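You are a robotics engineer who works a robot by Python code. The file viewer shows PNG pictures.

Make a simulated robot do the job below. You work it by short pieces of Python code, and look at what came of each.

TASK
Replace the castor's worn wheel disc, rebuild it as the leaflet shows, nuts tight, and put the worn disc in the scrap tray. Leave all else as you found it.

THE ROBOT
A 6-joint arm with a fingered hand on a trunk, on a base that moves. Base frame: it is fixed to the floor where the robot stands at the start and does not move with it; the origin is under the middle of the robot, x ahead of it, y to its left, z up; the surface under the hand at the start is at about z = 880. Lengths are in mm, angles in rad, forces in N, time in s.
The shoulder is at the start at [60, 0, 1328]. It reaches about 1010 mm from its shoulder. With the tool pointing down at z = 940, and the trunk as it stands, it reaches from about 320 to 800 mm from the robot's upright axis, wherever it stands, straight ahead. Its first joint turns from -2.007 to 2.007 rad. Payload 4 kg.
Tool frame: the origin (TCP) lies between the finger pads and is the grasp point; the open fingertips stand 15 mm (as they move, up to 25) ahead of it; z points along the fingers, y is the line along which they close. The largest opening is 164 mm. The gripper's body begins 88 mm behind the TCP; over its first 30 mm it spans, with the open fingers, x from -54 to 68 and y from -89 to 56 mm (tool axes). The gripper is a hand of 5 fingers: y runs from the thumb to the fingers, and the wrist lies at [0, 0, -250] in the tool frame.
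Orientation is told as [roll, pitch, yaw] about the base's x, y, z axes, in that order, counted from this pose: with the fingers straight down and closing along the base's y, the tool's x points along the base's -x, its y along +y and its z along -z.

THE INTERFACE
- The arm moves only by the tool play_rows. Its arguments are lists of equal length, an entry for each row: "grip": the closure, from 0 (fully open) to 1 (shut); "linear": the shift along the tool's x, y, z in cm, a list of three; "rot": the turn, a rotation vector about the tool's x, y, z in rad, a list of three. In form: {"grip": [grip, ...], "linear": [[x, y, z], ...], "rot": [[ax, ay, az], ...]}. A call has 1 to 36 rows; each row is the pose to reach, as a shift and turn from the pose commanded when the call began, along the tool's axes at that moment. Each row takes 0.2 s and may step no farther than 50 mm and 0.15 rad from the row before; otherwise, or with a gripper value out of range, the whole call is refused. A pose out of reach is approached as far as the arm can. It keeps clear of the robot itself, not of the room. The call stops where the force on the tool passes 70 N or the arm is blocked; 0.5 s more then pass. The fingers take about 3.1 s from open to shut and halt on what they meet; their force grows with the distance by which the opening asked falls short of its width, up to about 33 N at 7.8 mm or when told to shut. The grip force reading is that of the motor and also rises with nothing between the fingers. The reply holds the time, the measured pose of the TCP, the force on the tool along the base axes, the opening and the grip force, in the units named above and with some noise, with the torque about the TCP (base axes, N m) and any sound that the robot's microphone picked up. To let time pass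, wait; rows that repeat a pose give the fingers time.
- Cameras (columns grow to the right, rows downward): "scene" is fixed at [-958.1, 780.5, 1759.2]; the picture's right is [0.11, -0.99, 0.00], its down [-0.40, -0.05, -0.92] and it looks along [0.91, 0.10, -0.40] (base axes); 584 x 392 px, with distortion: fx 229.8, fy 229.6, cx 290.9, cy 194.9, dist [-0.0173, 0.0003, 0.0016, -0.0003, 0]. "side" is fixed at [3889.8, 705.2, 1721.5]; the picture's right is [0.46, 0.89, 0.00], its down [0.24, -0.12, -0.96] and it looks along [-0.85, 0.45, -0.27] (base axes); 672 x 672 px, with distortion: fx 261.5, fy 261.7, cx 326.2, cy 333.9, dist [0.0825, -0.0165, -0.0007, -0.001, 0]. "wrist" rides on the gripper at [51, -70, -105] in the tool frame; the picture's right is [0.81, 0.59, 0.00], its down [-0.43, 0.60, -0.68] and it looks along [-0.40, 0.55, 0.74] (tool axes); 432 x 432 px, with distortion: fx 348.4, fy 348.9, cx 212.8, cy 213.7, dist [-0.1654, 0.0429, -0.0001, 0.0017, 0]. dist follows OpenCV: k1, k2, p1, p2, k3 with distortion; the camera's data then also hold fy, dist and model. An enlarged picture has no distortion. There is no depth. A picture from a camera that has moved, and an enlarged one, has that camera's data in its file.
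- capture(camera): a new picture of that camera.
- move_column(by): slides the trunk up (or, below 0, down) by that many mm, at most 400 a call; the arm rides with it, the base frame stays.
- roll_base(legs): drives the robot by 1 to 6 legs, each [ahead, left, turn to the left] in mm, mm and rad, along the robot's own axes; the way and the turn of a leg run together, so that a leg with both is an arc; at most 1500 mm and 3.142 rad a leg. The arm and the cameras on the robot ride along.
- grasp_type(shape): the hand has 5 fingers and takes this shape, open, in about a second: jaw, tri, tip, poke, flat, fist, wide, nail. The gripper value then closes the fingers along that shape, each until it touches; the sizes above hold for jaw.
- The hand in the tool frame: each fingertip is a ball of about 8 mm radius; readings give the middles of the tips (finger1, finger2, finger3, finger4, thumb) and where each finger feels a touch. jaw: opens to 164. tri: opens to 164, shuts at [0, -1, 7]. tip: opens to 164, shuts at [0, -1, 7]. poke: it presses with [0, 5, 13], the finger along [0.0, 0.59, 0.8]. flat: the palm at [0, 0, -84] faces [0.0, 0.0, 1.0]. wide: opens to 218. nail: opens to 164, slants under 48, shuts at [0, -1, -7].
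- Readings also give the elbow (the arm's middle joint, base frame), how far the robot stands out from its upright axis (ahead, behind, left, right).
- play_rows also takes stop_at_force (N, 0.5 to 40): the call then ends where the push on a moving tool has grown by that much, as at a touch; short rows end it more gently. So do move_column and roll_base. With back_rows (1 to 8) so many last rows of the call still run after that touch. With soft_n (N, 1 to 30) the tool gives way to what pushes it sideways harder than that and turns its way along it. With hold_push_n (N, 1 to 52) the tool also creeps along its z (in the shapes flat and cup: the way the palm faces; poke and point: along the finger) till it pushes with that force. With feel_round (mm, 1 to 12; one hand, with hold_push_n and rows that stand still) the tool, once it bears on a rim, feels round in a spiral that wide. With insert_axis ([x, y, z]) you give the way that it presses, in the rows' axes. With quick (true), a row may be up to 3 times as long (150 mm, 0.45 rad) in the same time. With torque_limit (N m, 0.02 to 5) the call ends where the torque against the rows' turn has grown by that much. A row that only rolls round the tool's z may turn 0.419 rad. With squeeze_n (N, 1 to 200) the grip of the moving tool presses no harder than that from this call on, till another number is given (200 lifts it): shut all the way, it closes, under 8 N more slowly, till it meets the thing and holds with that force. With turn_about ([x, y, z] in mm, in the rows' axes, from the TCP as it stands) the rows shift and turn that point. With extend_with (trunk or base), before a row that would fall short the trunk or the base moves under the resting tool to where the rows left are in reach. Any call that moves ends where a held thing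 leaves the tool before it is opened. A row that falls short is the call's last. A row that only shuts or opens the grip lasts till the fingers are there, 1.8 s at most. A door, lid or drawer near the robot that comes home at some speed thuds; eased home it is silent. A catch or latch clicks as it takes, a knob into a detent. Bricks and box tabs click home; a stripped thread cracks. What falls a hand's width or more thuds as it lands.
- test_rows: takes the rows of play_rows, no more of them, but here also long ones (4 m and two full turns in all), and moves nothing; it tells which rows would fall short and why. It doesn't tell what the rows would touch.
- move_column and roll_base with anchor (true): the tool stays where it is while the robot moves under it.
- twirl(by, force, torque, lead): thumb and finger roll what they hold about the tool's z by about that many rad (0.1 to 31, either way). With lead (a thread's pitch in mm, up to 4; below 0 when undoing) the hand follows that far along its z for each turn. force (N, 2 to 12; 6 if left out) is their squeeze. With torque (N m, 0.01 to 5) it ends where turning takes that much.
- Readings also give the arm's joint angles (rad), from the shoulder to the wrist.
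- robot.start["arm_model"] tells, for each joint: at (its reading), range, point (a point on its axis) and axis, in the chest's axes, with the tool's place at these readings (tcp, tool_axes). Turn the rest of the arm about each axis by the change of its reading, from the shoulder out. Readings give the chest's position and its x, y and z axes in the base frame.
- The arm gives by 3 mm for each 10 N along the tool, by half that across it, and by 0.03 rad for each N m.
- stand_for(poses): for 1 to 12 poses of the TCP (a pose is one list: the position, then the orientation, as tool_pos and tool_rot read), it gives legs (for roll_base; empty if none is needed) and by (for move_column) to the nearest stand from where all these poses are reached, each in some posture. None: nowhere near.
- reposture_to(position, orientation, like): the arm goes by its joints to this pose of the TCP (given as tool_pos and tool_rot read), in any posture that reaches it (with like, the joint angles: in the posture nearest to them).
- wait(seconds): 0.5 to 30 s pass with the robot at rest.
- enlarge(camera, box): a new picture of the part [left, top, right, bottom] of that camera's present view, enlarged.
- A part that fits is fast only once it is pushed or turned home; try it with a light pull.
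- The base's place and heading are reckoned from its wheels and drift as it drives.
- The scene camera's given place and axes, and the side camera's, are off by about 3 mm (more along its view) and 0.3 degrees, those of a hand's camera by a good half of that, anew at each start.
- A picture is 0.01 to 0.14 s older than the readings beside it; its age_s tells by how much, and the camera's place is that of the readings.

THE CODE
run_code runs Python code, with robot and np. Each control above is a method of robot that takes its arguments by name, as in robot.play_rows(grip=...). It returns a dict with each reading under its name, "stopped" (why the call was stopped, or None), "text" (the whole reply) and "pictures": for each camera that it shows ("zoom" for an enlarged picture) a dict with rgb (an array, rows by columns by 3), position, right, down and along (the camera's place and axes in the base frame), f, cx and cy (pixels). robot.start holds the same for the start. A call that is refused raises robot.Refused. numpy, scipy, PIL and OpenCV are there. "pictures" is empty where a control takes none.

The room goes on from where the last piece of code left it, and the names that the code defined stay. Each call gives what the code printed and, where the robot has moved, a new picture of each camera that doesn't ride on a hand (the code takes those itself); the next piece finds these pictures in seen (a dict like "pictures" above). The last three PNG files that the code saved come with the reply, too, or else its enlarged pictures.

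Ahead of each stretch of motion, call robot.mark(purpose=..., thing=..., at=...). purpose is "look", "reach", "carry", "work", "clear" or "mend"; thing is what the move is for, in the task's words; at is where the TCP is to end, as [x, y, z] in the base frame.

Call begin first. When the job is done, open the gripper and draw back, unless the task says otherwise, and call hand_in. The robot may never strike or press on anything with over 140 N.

Request:
begin()

```text
The code runs in /workdir/runs/start0.
t: 0.0
tool_pos: [508.9, -20.9, 1117.1]
tool_rot: [0.0, 0.004, 0.0]
ft_force: [0.2, 0.1, 0.2]
ft_torque: [-0.01, 0.01, -0.01]
width: 163.9
grasp_force: 0.2
shape: jaw
fingertips: [[84.8, -27.7, 7.1], [53.0, 72.9, 7.6], [-52.9, 72.9, 7.0], [-84.6, -27.9, 7.1], [0.3, -90.0, 7.4]]
joint angles: [0.047, 0.339, 0.0, 2.089, 0.0, 0.714, -1.618]
elbow: [212.7, -4.3, 1648.8]
trunk travel left (down, up): [-856.0, 134.0]
robot x, y, heading: [2.8, -1.3, 0.004]
stands out: [606.0, 308.0, 308.0, 308.0]
chest position: [0.3, 0.4, 1328.0]
chest axes: [[1.0, 0.0, -0.0013], [0.0, 1.0, -0.0008], [0.0013, 0.0008, 1.0]]
at 0 s; pictures: scene, side
```

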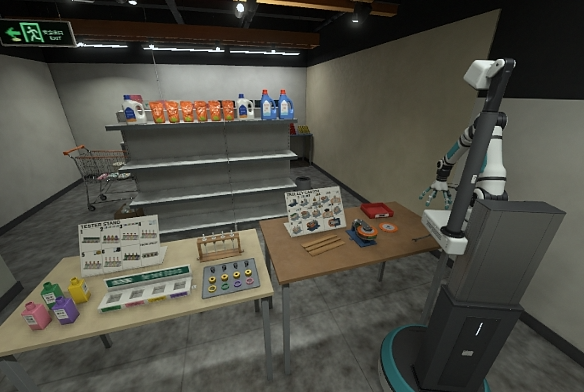

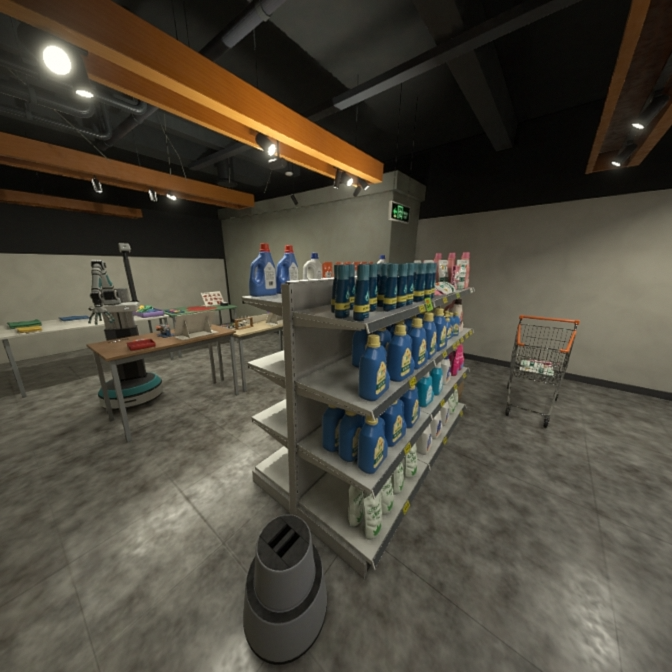

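```python
from PIL import Image
import cv2
def save(p,name,scale=1):
    im=Image.fromarray(np.asarray(p['rgb']).astype(np.uint8))
    if scale!=1: im=im.resize((int(im.width*scale),int(im.height*scale)),Image.LANCZOS)
    im.save(name)
r=robot.enlarge(camera='scene',box=[275,175,355,245]); save(r['pictures']['zoom'],'a.png'); print(r['text'])
r=robot.enlarge(camera='scene',box=[335,190,435,265]); save(r['pictures']['zoom'],'b.png')
r=robot.capture(camera='wrist'); save(r['pictures']['wrist'],'c.png',2); print(r['text'])
print({k:v for k,v in r['pictures']['wrist'].items() if k!='rgb'})
print(robot.start.keys()); print(robot.start['arm_model'])
```

```text
5.58 times; it has an f, cx and cy of its own
taken
{'position': array([ 458.7,  -89.1, 1221.3]), 'right': array([-8.090e-01,  5.878e-01,  8.000e-04]), 'down': array([0.4333, 0.5954, 0.6765]), 'along': array([ 0.3972,  0.5478, -0.7364]), 'f': 348.4, 'cx': 212.8, 'cy': 213.7, 'fy': 348.9, 'dist': array([-1.654e-01,  4.290e-02, -1.000e-04,  1.700e-03,  0.000e+00]), 'model': 'radial', 'age_s': 0.056}
dict_keys(['stopped', 'text', 't', 'tool_pos', 'tool_rot', 'ft_force', 'ft_torque', 'width', 'grasp_force', 'shape', 'fingertips', 'joint angles', 'elbow', 'trunk travel left (down, up)', 'robot x, y, heading', 'stands out', 'chest position', 'chest axes', 'pictures', 'arm_model'])
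{'at': [0.048, 0.33807, 0.0, 2.08933, -0.00017, 0.71384, -1.61879], 'range': [[-1.95477, 1.95477], [-0.31416, 2.70526], [0.0, 0.0], [0.03491, 2.56563], [-2.86234, 2.86234], [-1.41372, 1.41372], [-3.00197, 3.00197]], 'point': [[58.5, -1.0, -99.6], [58.3, -1.0, 0.4], [93.3, -2.8, 100.3], [211.5, -8.7, 320.5], [325.6, -14.1, 248.4], [505.7, -22.5, 40.9], [505.8, -22.5, -29.1]], 'axis': [[0.0013, 0.0008, -1.0], [0.0479, 0.9989, 0.0008], [0.0, 0.0, 0.0], [0.0479, 0.9989, 0.0008], [0.6551, -0.0308, -0.7549], [0.0479, 0.9989, 0.0008], [0.0015, 0.0007, -1.0]], 'slides': [False, False, False, False, False, False, False], 'tcp': [506.1, -22.4, -209.2], 'tool_axes': [[-1.0, -0.0001, -0.0015], [-0.0001, 1.0, 0.0007], [0.0015, 0.0007, -1.0]]}
at 0 s; pictures: a.png, b.png, c.png
```

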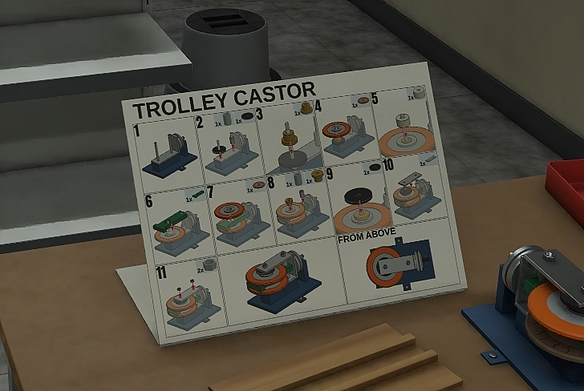

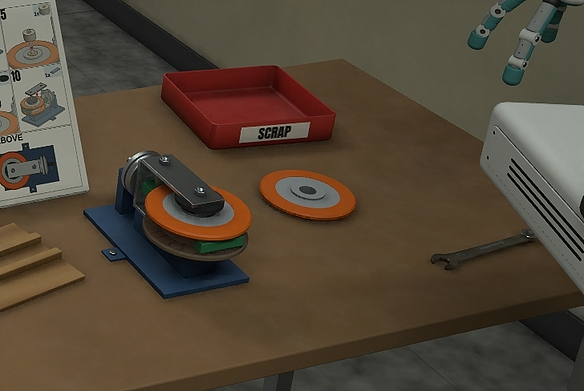

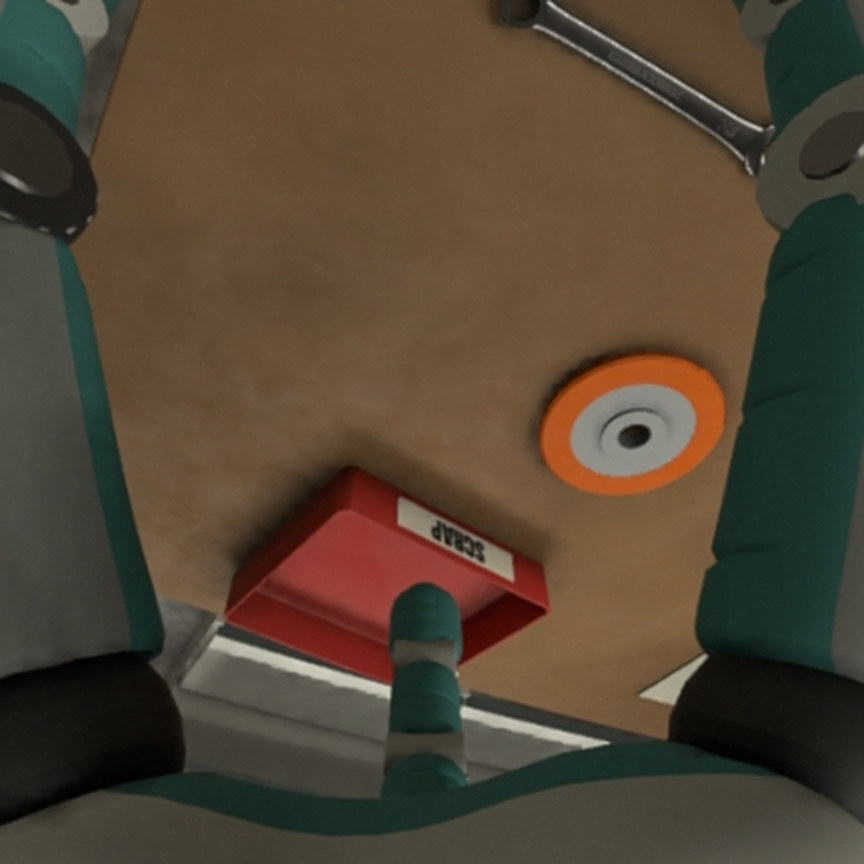

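```python
r=robot.enlarge(camera='scene',box=[285,184,350,240]); save(r['pictures']['zoom'],'a.png',2); print(r['text'], r['pictures']['zoom']['rgb'].shape)
r=robot.enlarge(camera='scene',box=[340,210,390,252]); save(r['pictures']['zoom'],'b.png',2);print(r['text'])
r=robot.enlarge(camera='side',box=[110,285,230,375]); save(r['pictures']['zoom'],'c.png',1.5); print(r['text'])
print({k:v for k,v in r['pictures']['zoom'].items() if k!='rgb'})
```

```text
6.98 times; it has an f, cx and cy of its own (391, 584, 3)
9.27 times; it has an f, cx and cy of its own
6.02 times; it has an f, cx and cy of its own
{'position': array([3889.8,  705.2, 1721.5]), 'right': array([0.4618, 0.887 , 0.    ]), 'down': array([ 0.2361, -0.1229, -0.9639]), 'along': array([-0.855 ,  0.4451, -0.2662]), 'f': 1575.5, 'cx': 1243.3, 'cy': 358.9, 'age_s': 0.041}
at 0 s; pictures: a.png, b.png, c.png
```

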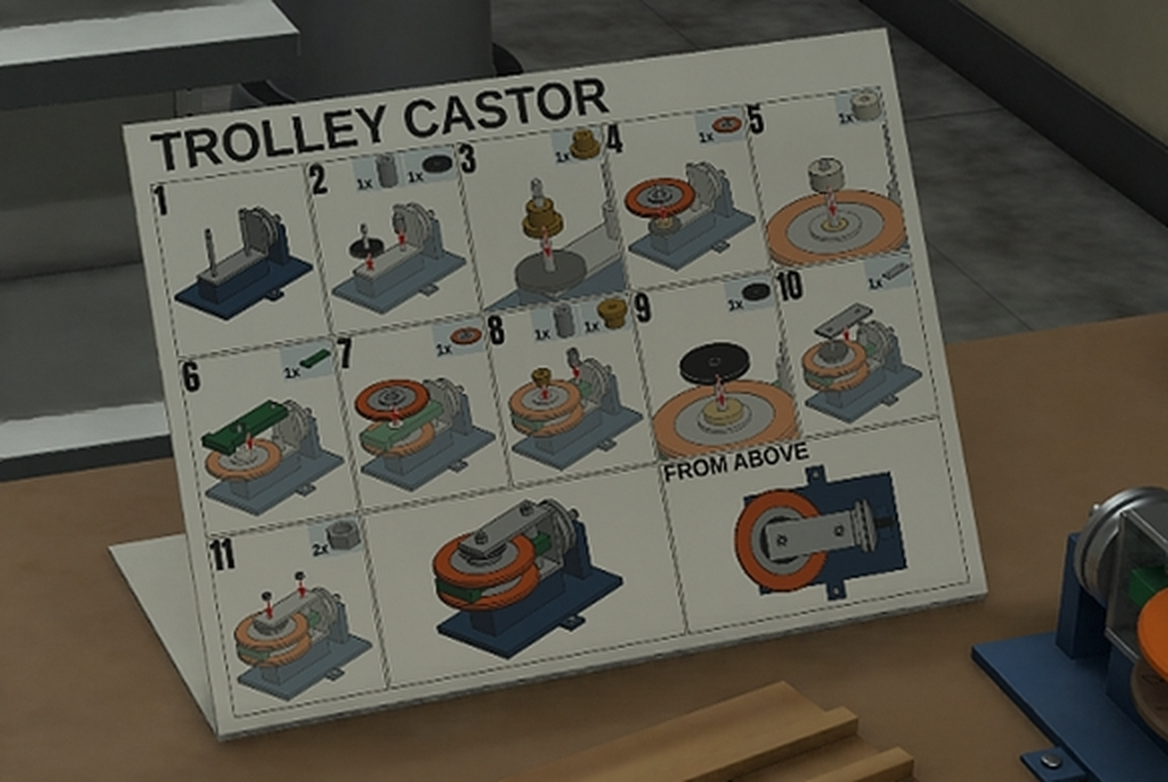

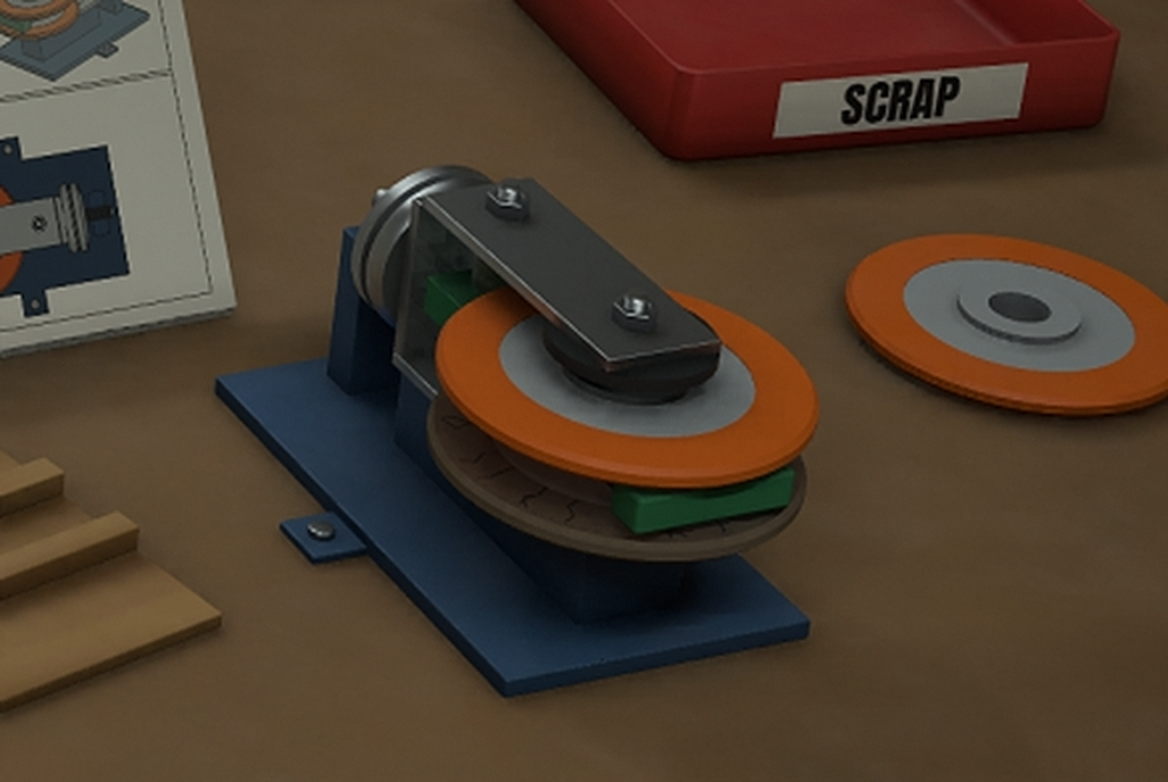

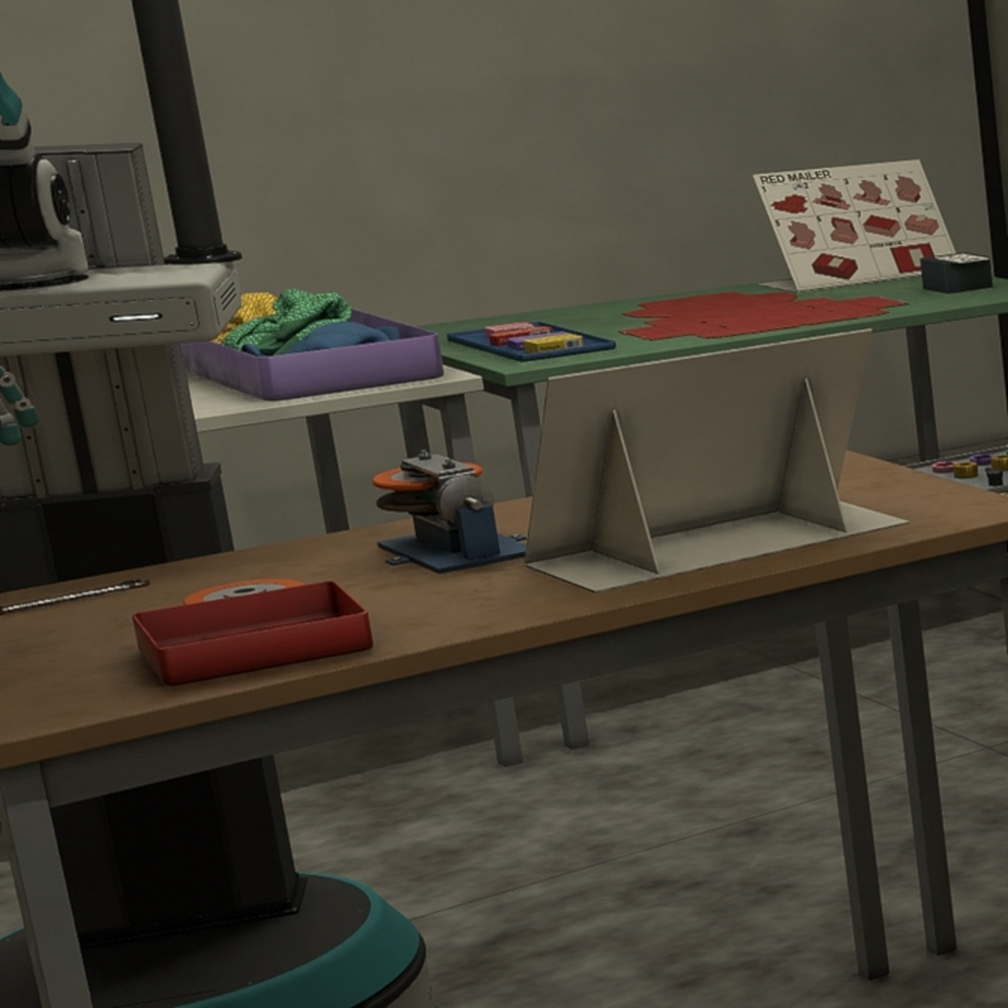

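```python
def ray(p,u,v):
    f=p['f']; fy=p.get('fy',f)
    if 'dist' in p and p['dist'] is not None:
        K=np.array([[f,0,p['cx']],[0,fy,p['cy']],[0,0,1.]])
        x,y=cv2.undistortPointsIter(np.array([[[u,v]]],float),K,np.array(p['dist'],float),None,None,(cv2.TERM_CRITERIA_COUNT|cv2.TERM_CRITERIA_EPS,100,1e-10))[0,0]
    else:
        x=(u-p['cx'])/f; y=(v-p['cy'])/fy
    d=np.array(p['along'])+x*np.array(p['right'])+y*np.array(p['down'])
    return np.array(p['position'],float), d/np.linalg.norm(d)
def onz(p,u,v,z):
    o,d=ray(p,u,v); return o+d*(z-o[2])/d[2]
def proj(p,X):
    X=np.atleast_2d(np.array(X,float))-np.array(p['position'])
    c=np.stack([X@p['right'],X@p['down'],X@p['along']],1)
    x=c[:,0]/c[:,2]; y=c[:,1]/c[:,2]
    if 'dist' in p and p['dist'] is not None:
        k1,k2,p1,p2,k3=p['dist']; r2=x*x+y*y; s=1+k1*r2+k2*r2*r2+k3*r2**3
        x,y=x*s+2*p1*x*y+p2*(r2+2*x*x), y*s+p1*(r2+2*y*y)+2*p2*x*y
    return np.stack([p['f']*x+p['cx'],p.get('fy',p['f'])*y+p['cy']],1)
def tri(rays):
    A=np.zeros((3,3));b=np.zeros(3)
    for o,d in rays:
        M=np.eye(3)-np.outer(d,d);A+=M;b+=M@o
    X=np.linalg.solve(A,b)
    return X,[round(float(np.linalg.norm(np.cross(X-o,d))),2) for o,d in rays]
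def zoom(cam,box):
    return robot.enlarge(camera=cam,box=[float(b) if False else int(round(b)) for b in box])['pictures']['zoom']
def zoom_avg(cam,box,n=4):
    ps=[zoom(cam,box) for i in range(n)]
    p=dict(ps[-1]); p['rgb']=np.mean([q['rgb'].astype(float) for q in ps],0)
    return p
def show(p,name,scale=2,crop=None,gamma=1.0,grid=None,pts=None,lines=None):
    a=np.asarray(p['rgb']).astype(float)
    a=(255*(np.clip(a,0,255)/255)**gamma).astype(np.uint8)
    if crop is None: crop=[0,0,a.shape[1],a.shape[0]]
    l,t,r_,b=crop
    a=cv2.resize(a[t:b,l:r_],None,fx=scale,fy=scale,interpolation=cv2.INTER_CUBIC)
    T=lambda u,v:((u-l+0.5)*scale-0.5,(v-t+0.5)*scale-0.5)
    if grid:
        for u in range((l//grid+1)*grid,r_,grid):
            x=int(round(T(u,0)[0])); cv2.line(a,(x,0),(x,8),(255,255,0),1); cv2.putText(a,str(u),(x-12,20),0,0.4,(255,255,0),1)
            for v in range((t//grid+1)*grid,b,grid):
                y=int(round(T(0,v)[1])); cv2.circle(a,(x,y),1,(255,255,0),-1)
        for v in range((t//grid+1)*grid,b,grid):
            y=int(round(T(0,v)[1])); cv2.line(a,(0,y),(8,y),(255,255,0),1); cv2.putText(a,str(v),(10,y+4),0,0.4,(255,255,0),1)
    if pts is not None:
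        for u,v in proj(p,pts):
            x,y=T(u,v); cv2.drawMarker(a,(int(round(x)),int(round(y))),(0,255,255),cv2.MARKER_CROSS,10,1)
    if lines is not None:
        for L in lines:
            q=np.array([T(u,v) for u,v in proj(p,L)])
            cv2.polylines(a,[np.round(q*16).astype(np.int32)],False,(0,255,255),1,cv2.LINE_AA,4)
    Image.fromarray(a).save(name)
def circ(c,r,n=72):
    t=np.linspace(0,2*np.pi,n+1); return np.array(c)+r*np.stack([np.cos(t),np.sin(t),0*t],1)
S1=zoom_avg('scene',[335,205,395,255]); show(S1,'a.png',2,gamma=0.7,grid=50)
S2=zoom_avg('side',[150,330,190,360]); show(S2,'b.png',1.5,gamma=0.7,grid=50)
S3=zoom_avg('scene',[260,190,445,290]); show(S3,'c.png',2,gamma=0.7,grid=50)
for s in (S1,S2,S3): print(s['rgb'].shape,s['f'],s['cx'],s['cy'])
```

```text
(391, 584, 3) 1790.9 -287.7 -78.6
(672, 672, 3) 4390.3 2884.4 152.9
(391, 584, 3) 718.9 96.7 53.6
at 0 s; pictures: a.png, b.png, c.png
```

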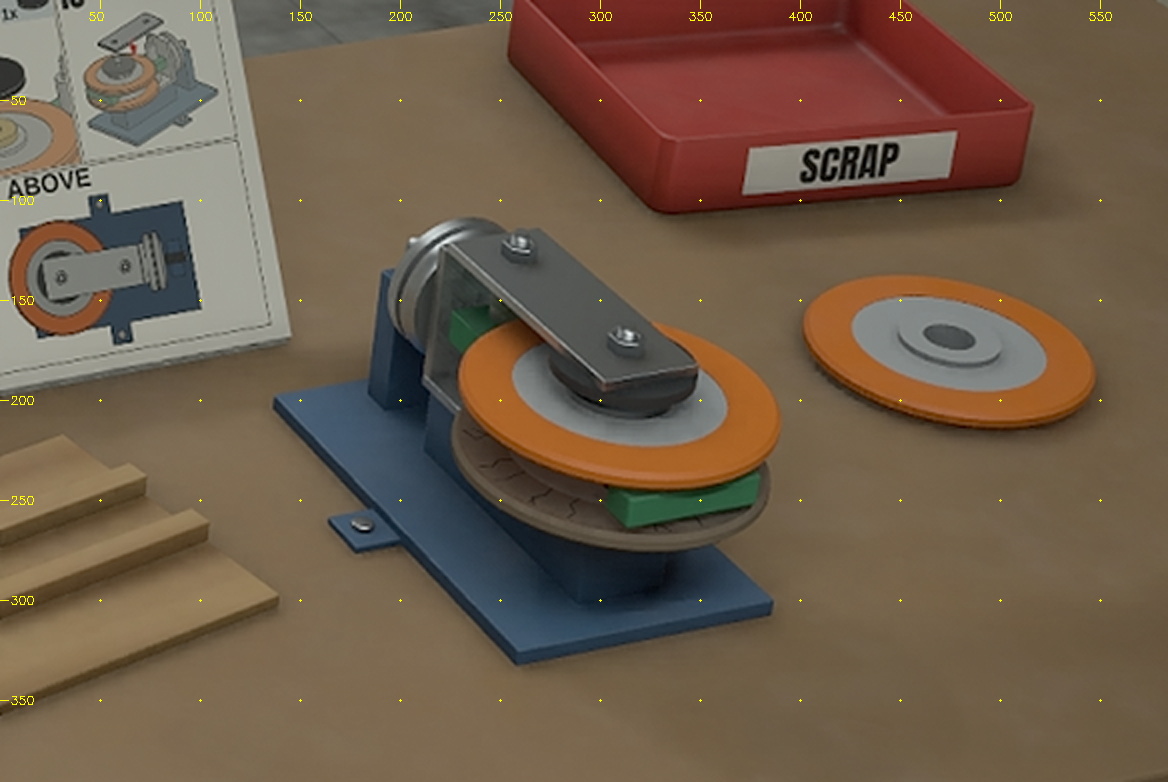

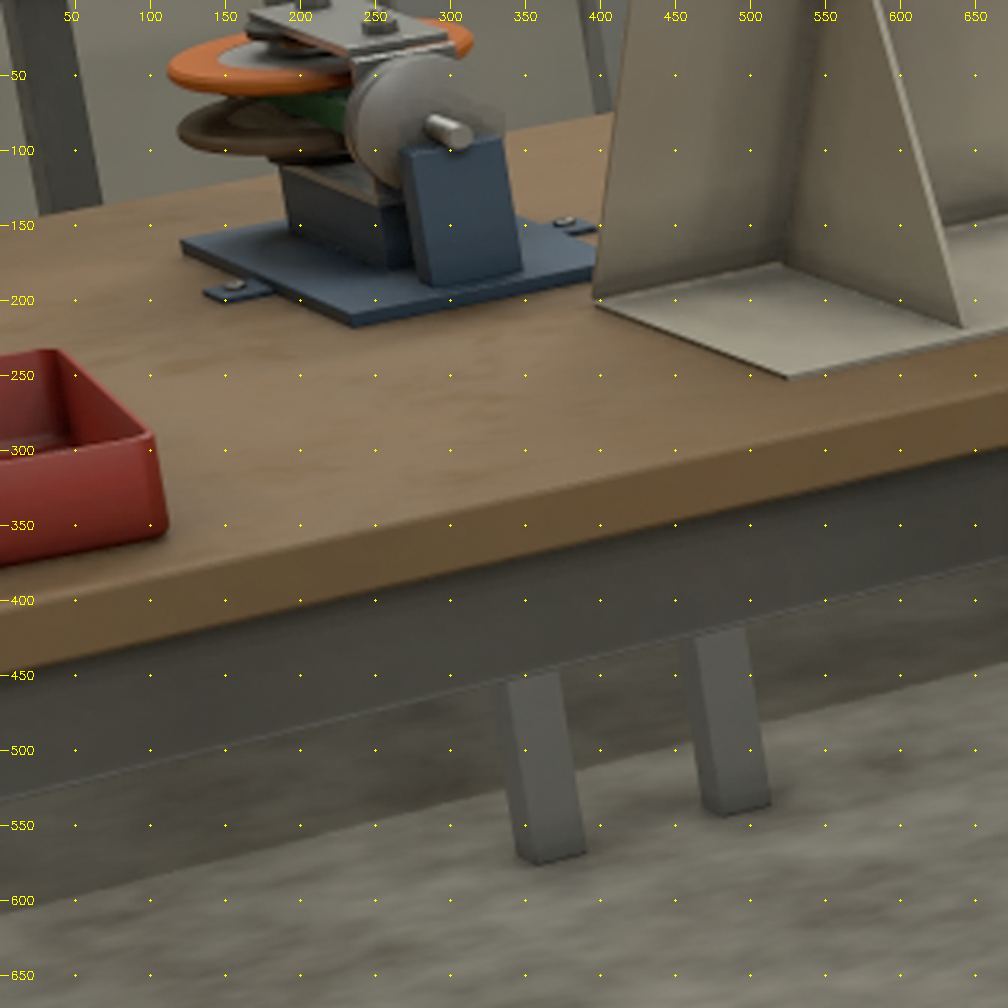

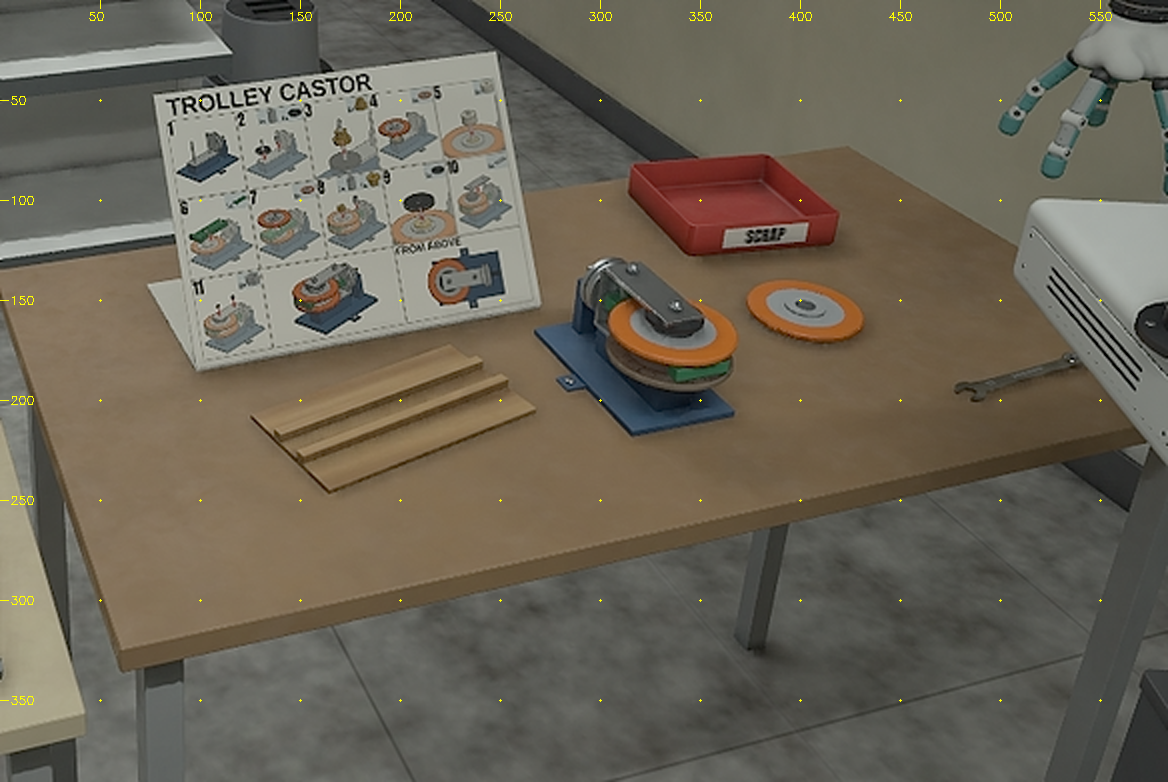

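```python
S2=zoom_avg('side',[145,322,185,352]); show(S2,'b.png',3,crop=[150,50,550,400],gamma=0.7,grid=25)
show(S1,'a.png',4,crop=[130,90,410,340],gamma=0.7,grid=25)
for n,(u,v) in dict(rest1=(126,208),rest2=(165,245),rest3=(267,205),rest4=(225,174),disc=(402,154),span1=(484,195),span2=(537,180),tray1=(346,127),tray2=(417,121),leaf1=(99,185),leaf2=(270,154),tab1=(60,325),tab2=(424,74),tab3=(570,213),base1=(317,217),base2=(366,208),base3=(268,167)).items():
    print(n,onz(S3,u,v,880).round(0))
W0=robot.capture(camera='wrist')['pictures']['wrist']
print(onz(W0,317,217.5,890), onz(W0,260,3,883), onz(W0,380,72,883))
print(tri([ray(W0,317,217.5),ray(S1,474.5,168.5)]))
```

```text
rest1 [264. 859. 880.]
rest2 [154. 776. 880.]
rest3 [307. 571. 880.]
rest4 [414. 651. 880.]
disc [545. 240. 880.]
span1 [394. 113. 880.]
span2 [467. -23. 880.]
tray1 [660. 343. 880.]
tray2 [712. 159. 880.]
leaf1 [340. 923. 880.]
leaf2 [510. 544. 880.]
tab1 [-69. 942. 880.]
tab2 [1002.   58.  880.]
tab3 [348. -36. 880.]
base1 [277. 475. 880.]
base2 [319. 371. 880.]
base3 [453. 554. 880.]
[529.97611864 243.96079834 890.        ] [459.12272794 -17.39983437 883.        ] [391.37220914 104.90620955 883.        ]
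(array([530.2319412 , 243.73636325, 891.00486887]), [0.67, 0.67])
at 0 s; pictures: b.png, a.png
```

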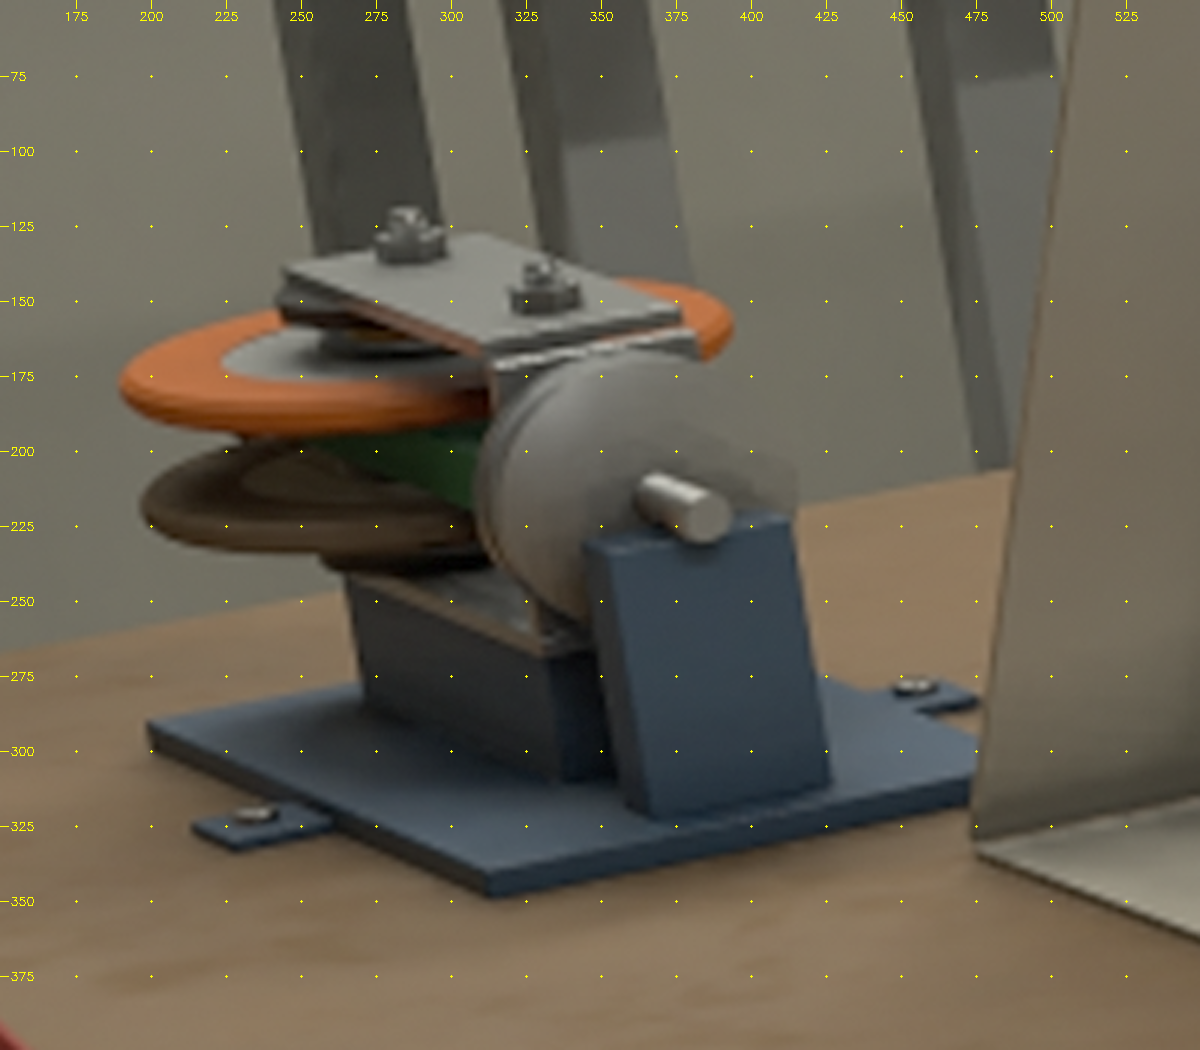

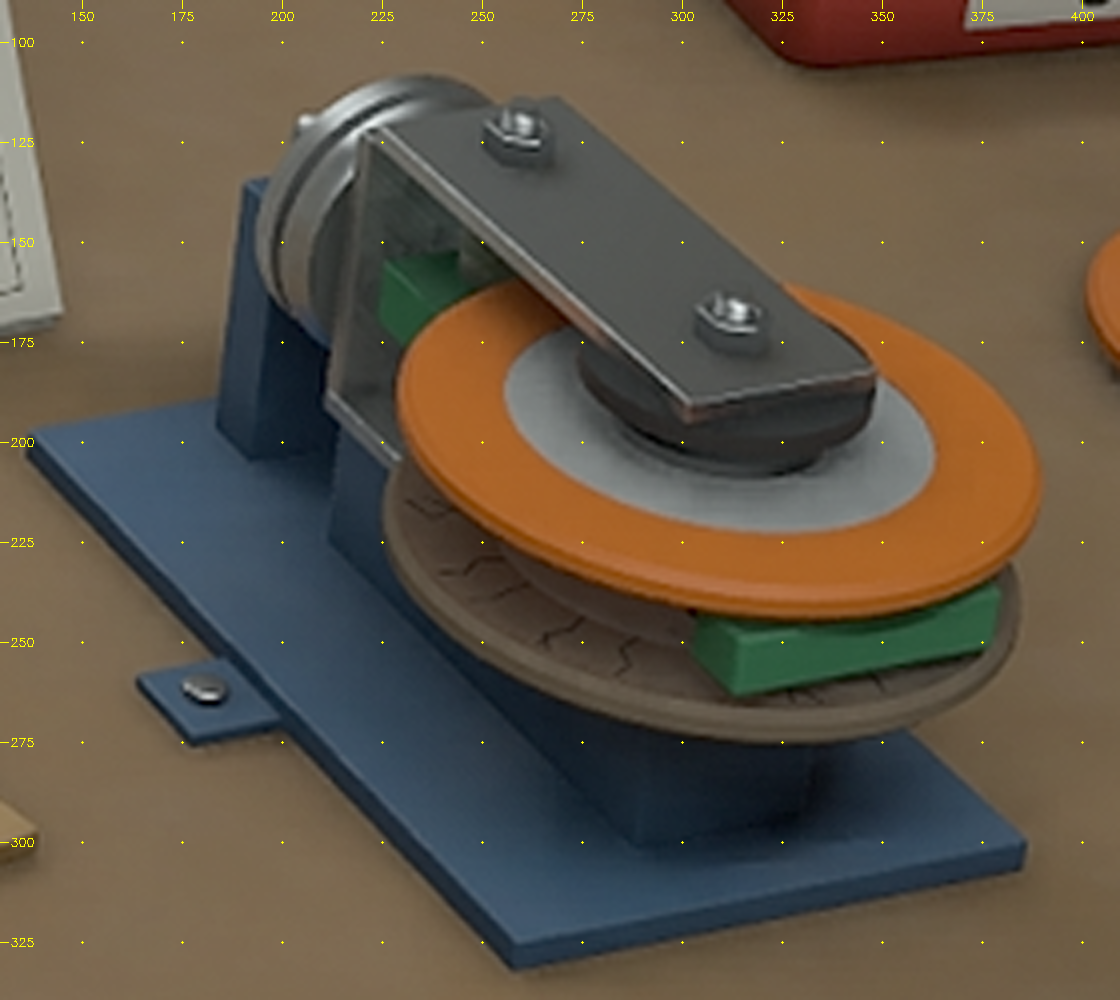

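```python
print(tri([ray(S1,312,166),ray(S2,285,121)]), tri([ray(S1,259.5,119),ray(S2,329,138)]))
for uv in [(258,331.5),(386,306),(137,203)]: print(onz(S1,*uv,880))
for uv in [(200,299),(313,349)]: print(onz(S2,*uv,880))
print(tri([ray(S1,386,306),ray(S2,200,299)]))
print(tri([ray(S1,181,261),ray(S2,455,278)]))
for z in (950,960,970,980): print(z,onz(S1,312,166,z),onz(S1,259.5,119,z))
print(robot.start['tool_pos'])
S4=zoom_avg('scene',[295,225,355,265]); show(S4,'a.png',2,gamma=0.7,grid=50)
S5=zoom_avg('scene',[375,210,440,255]); show(S5,'b.png',2,gamma=0.7,grid=50)
Wz=zoom_avg('wrist',[240,0,400,110]); show(Wz,'c.png',2,gamma=0.7,grid=50)
```

```text
(array([ 335.67429067,  430.69973583, 1002.6697894 ]), [9.95, 9.95]) (array([ 407.63516032,  460.66788109, 1002.75542079]), [9.67, 9.67])
[272.2072241  478.46341613 880.        ]
[319.31465047 368.2444721  880.        ]
[454.58420948 555.63809063 880.        ]
[314.71719005 350.56564721 880.        ]
[498.38942703 428.75008015 880.        ]
(array([325.36222554, 358.94430446, 879.1434636 ]), [8.06, 8.06])
(array([362.71075301, 519.88514491, 884.46198551]), [8.68, 8.68])
950 [418.60273417 418.00431033 950.        ] [496.14210943 449.53870957 950.        ]
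960 [401.58960102 422.48399013 960.        ] [478.17075365 453.62869092 960.        ]
970 [384.57646787 426.96366993 970.        ] [460.19939788 457.71867226 970.        ]
980 [367.56333473 431.44334974 980.        ] [442.2280421  461.80865361 980.        ]
[508.9, -20.9, 1117.1]
at 0 s; pictures: a.png, b.png, c.png
```

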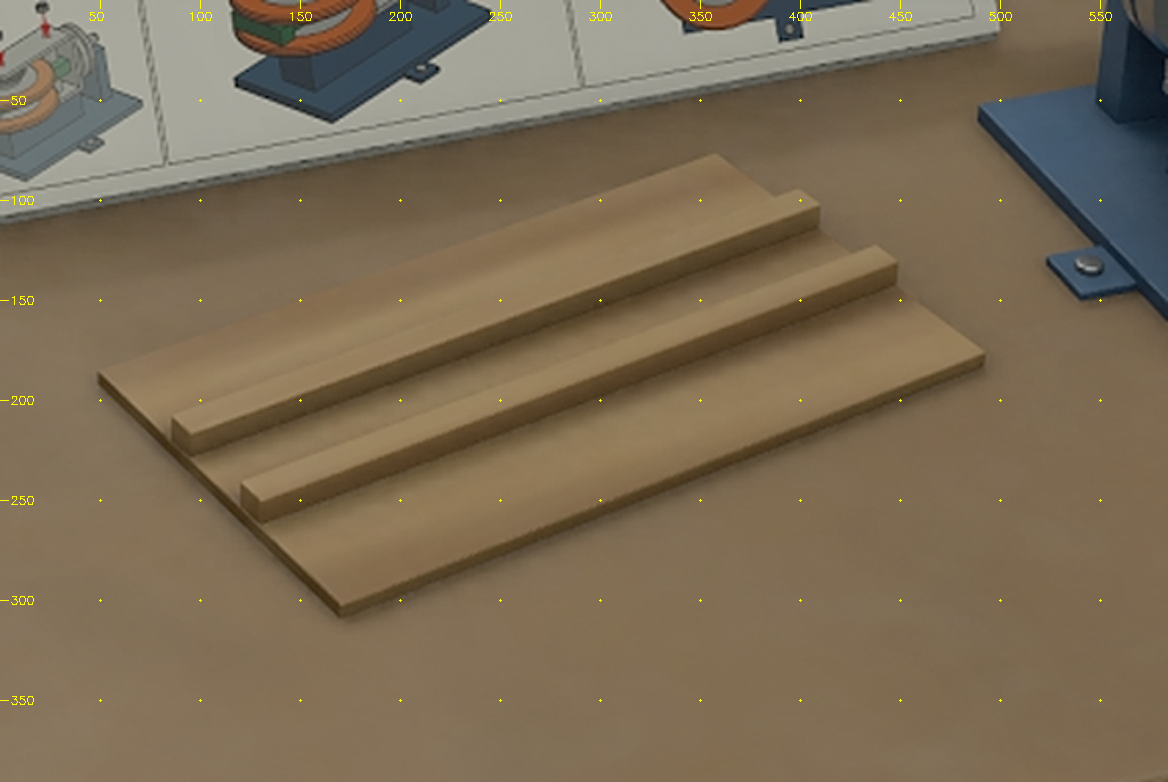

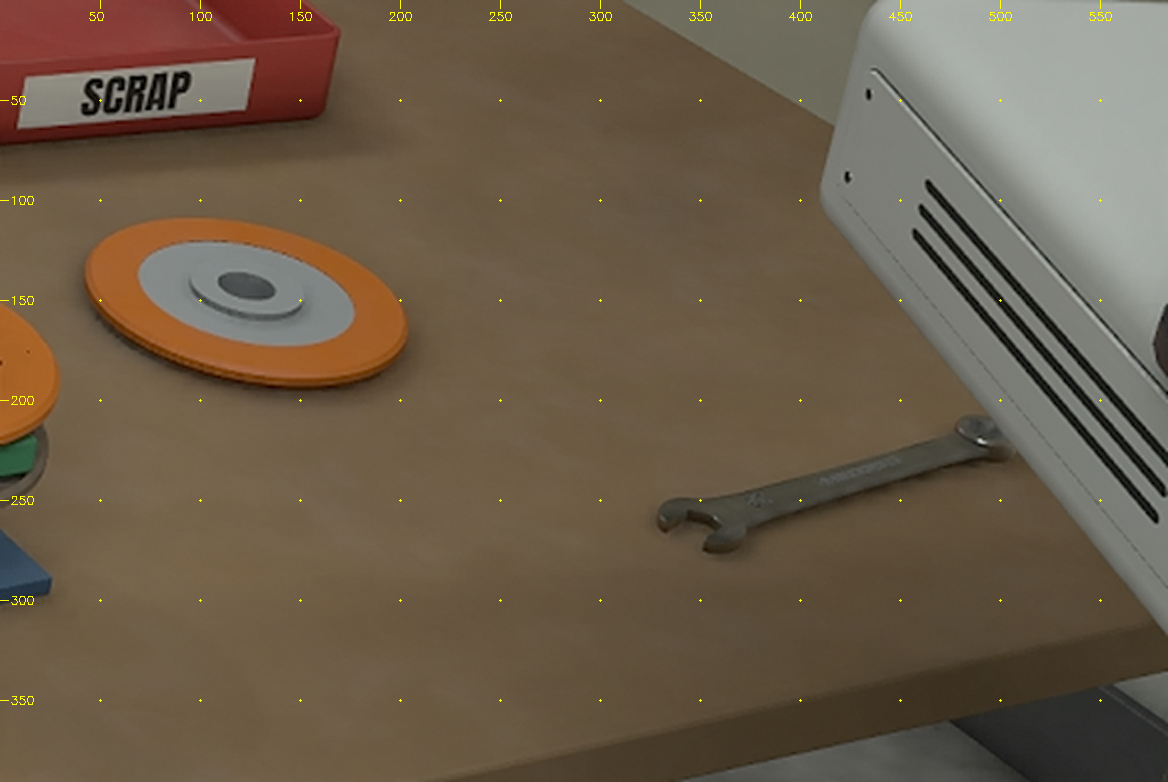

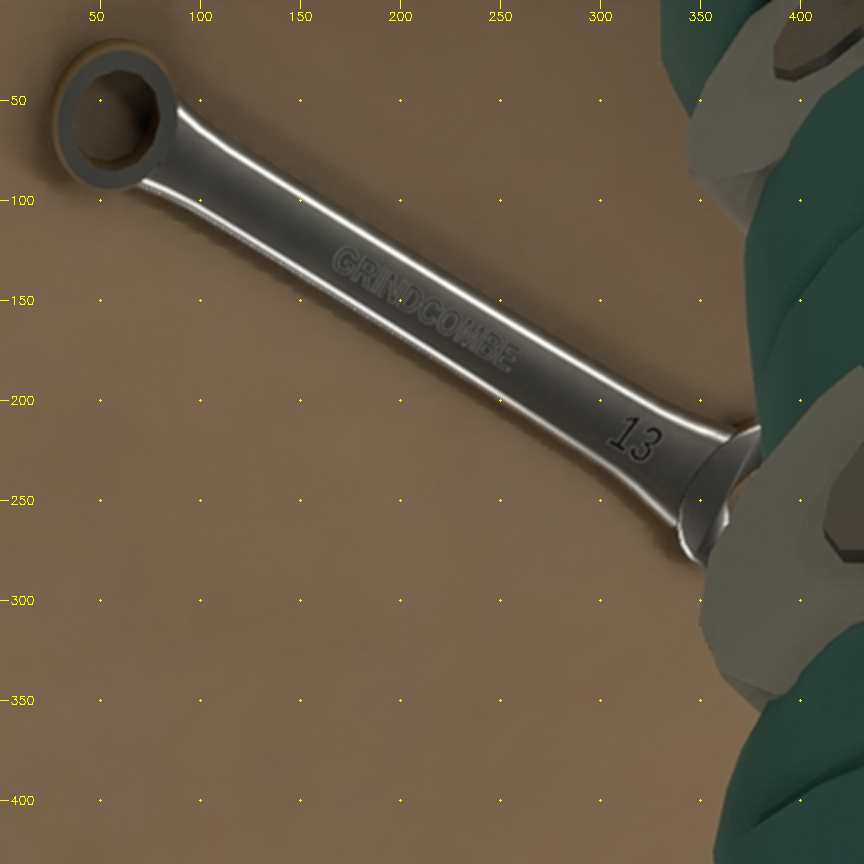

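```python
from scipy.spatial.transform import Rotation as Rot, Slerp
R0=np.diag([-1.,1,-1])
def Rof(rpy): return Rot.from_euler('xyz',rpy).as_matrix()@R0
def Ryaw(y): return Rof([0,0,y])
def rpy(R): return Rot.from_matrix(R@R0.T).as_euler('xyz')
class St: pass
st=St(); st.p=np.array(robot.start['tool_pos'],float); st.R=Rof(robot.start['tool_rot']); st.g=0.0; st.last=robot.start
def brief(r,full=False):
    if full: print(r['text'])
    else: print('t',r['t'],'pos',r['tool_pos'],'rot',r['tool_rot'],'F',r['ft_force'],'T',r['ft_torque'],'w',r['width'],'gf',r['grasp_force'],'stop',r['stopped'])
robot.mark(purpose='reach',thing='spanner',at=[422,50,890])
r=robot.grasp_type(shape='nail'); brief(r,True); st.last=r
W1=robot.capture(camera='wrist')['pictures']['wrist']; show(W1,'a.png',2,grid=50)
print(r.keys())
```

```text
t: 0.9
tool_pos: [509.2, -21.1, 1117.3]
tool_rot: [-0.002, 0.004, 0.0]
ft_force: [0.4, 0.1, 0.5]
ft_torque: [-0.01, 0.0, 0.0]
width: 163.9
grasp_force: 0.1
shape: nail
fingertips: [[109.1, -35.5, -7.2], [53.0, 72.9, 7.6], [-52.9, 72.9, 7.0], [-109.2, -36.1, -6.5], [0.3, -90.0, 7.4]]
joint angles: [0.047, 0.339, 0.0, 2.087, -0.002, 0.716, -1.618]
elbow: [212.7, -4.3, 1648.8]
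trunk travel left (down, up): [-856.0, 134.0]
robot x, y, heading: [2.8, -1.3, 0.004]
stands out: [632.0, 308.0, 308.0, 308.0]
chest position: [0.3, 0.4, 1328.0]
chest axes: [[1.0, 0.0, -0.0013], [0.0, 1.0, -0.0008], [0.0013, 0.0008, 1.0]]
dict_keys(['stopped', 'text', 't', 'tool_pos', 'tool_rot', 'ft_force', 'ft_torque', 'width', 'grasp_force', 'shape', 'fingertips', 'joint angles', 'elbow', 'trunk travel left (down, up)', 'robot x, y, heading', 'stands out', 'chest position', 'chest axes', 'pictures'])
at 1 s; pictures: scene, side, a.png
```

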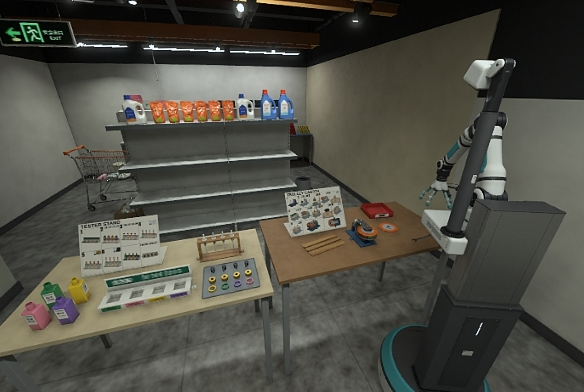

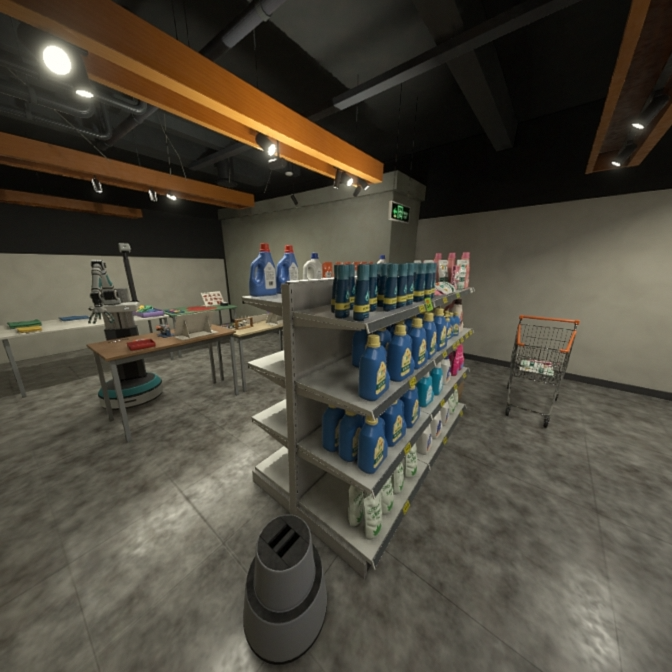

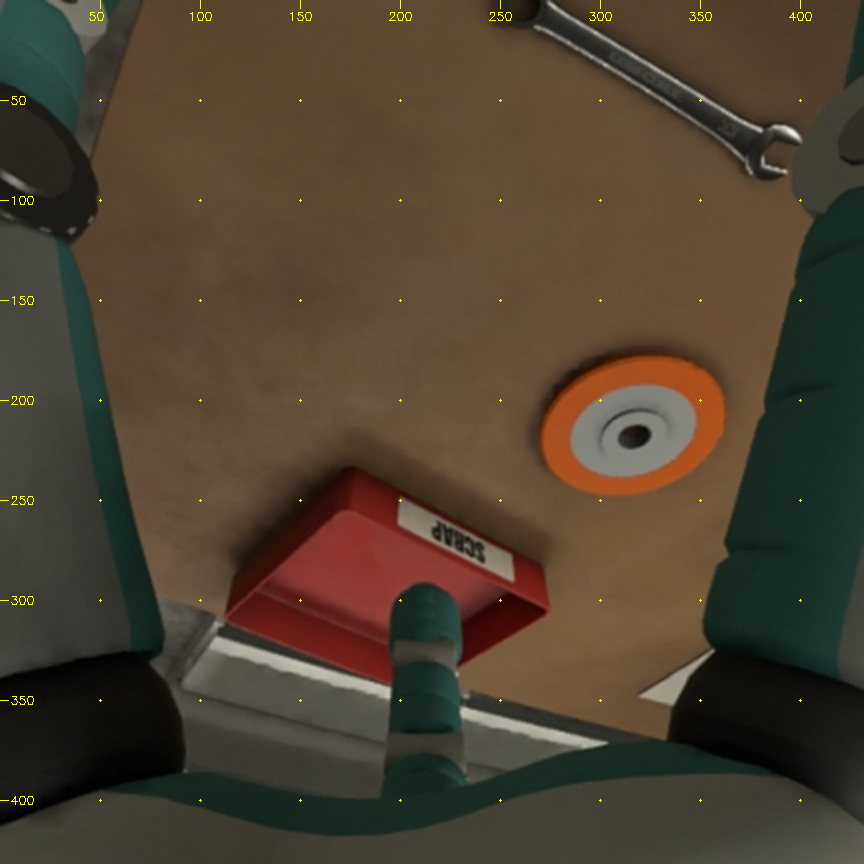

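```python
Wa=zoom_avg('wrist',[345,40,415,110]); show(Wa,'a.png',2,gamma=0.7,grid=50)
Wb=zoom_avg('wrist',[235,0,305,40]); show(Wb,'b.png',2,gamma=0.7,grid=50)
Wc=zoom_avg('wrist',[260,160,375,265]); show(Wc,'c.png',2,gamma=0.7,grid=50)
```

```text
at 1 s; pictures: a.png, b.png, c.png
```

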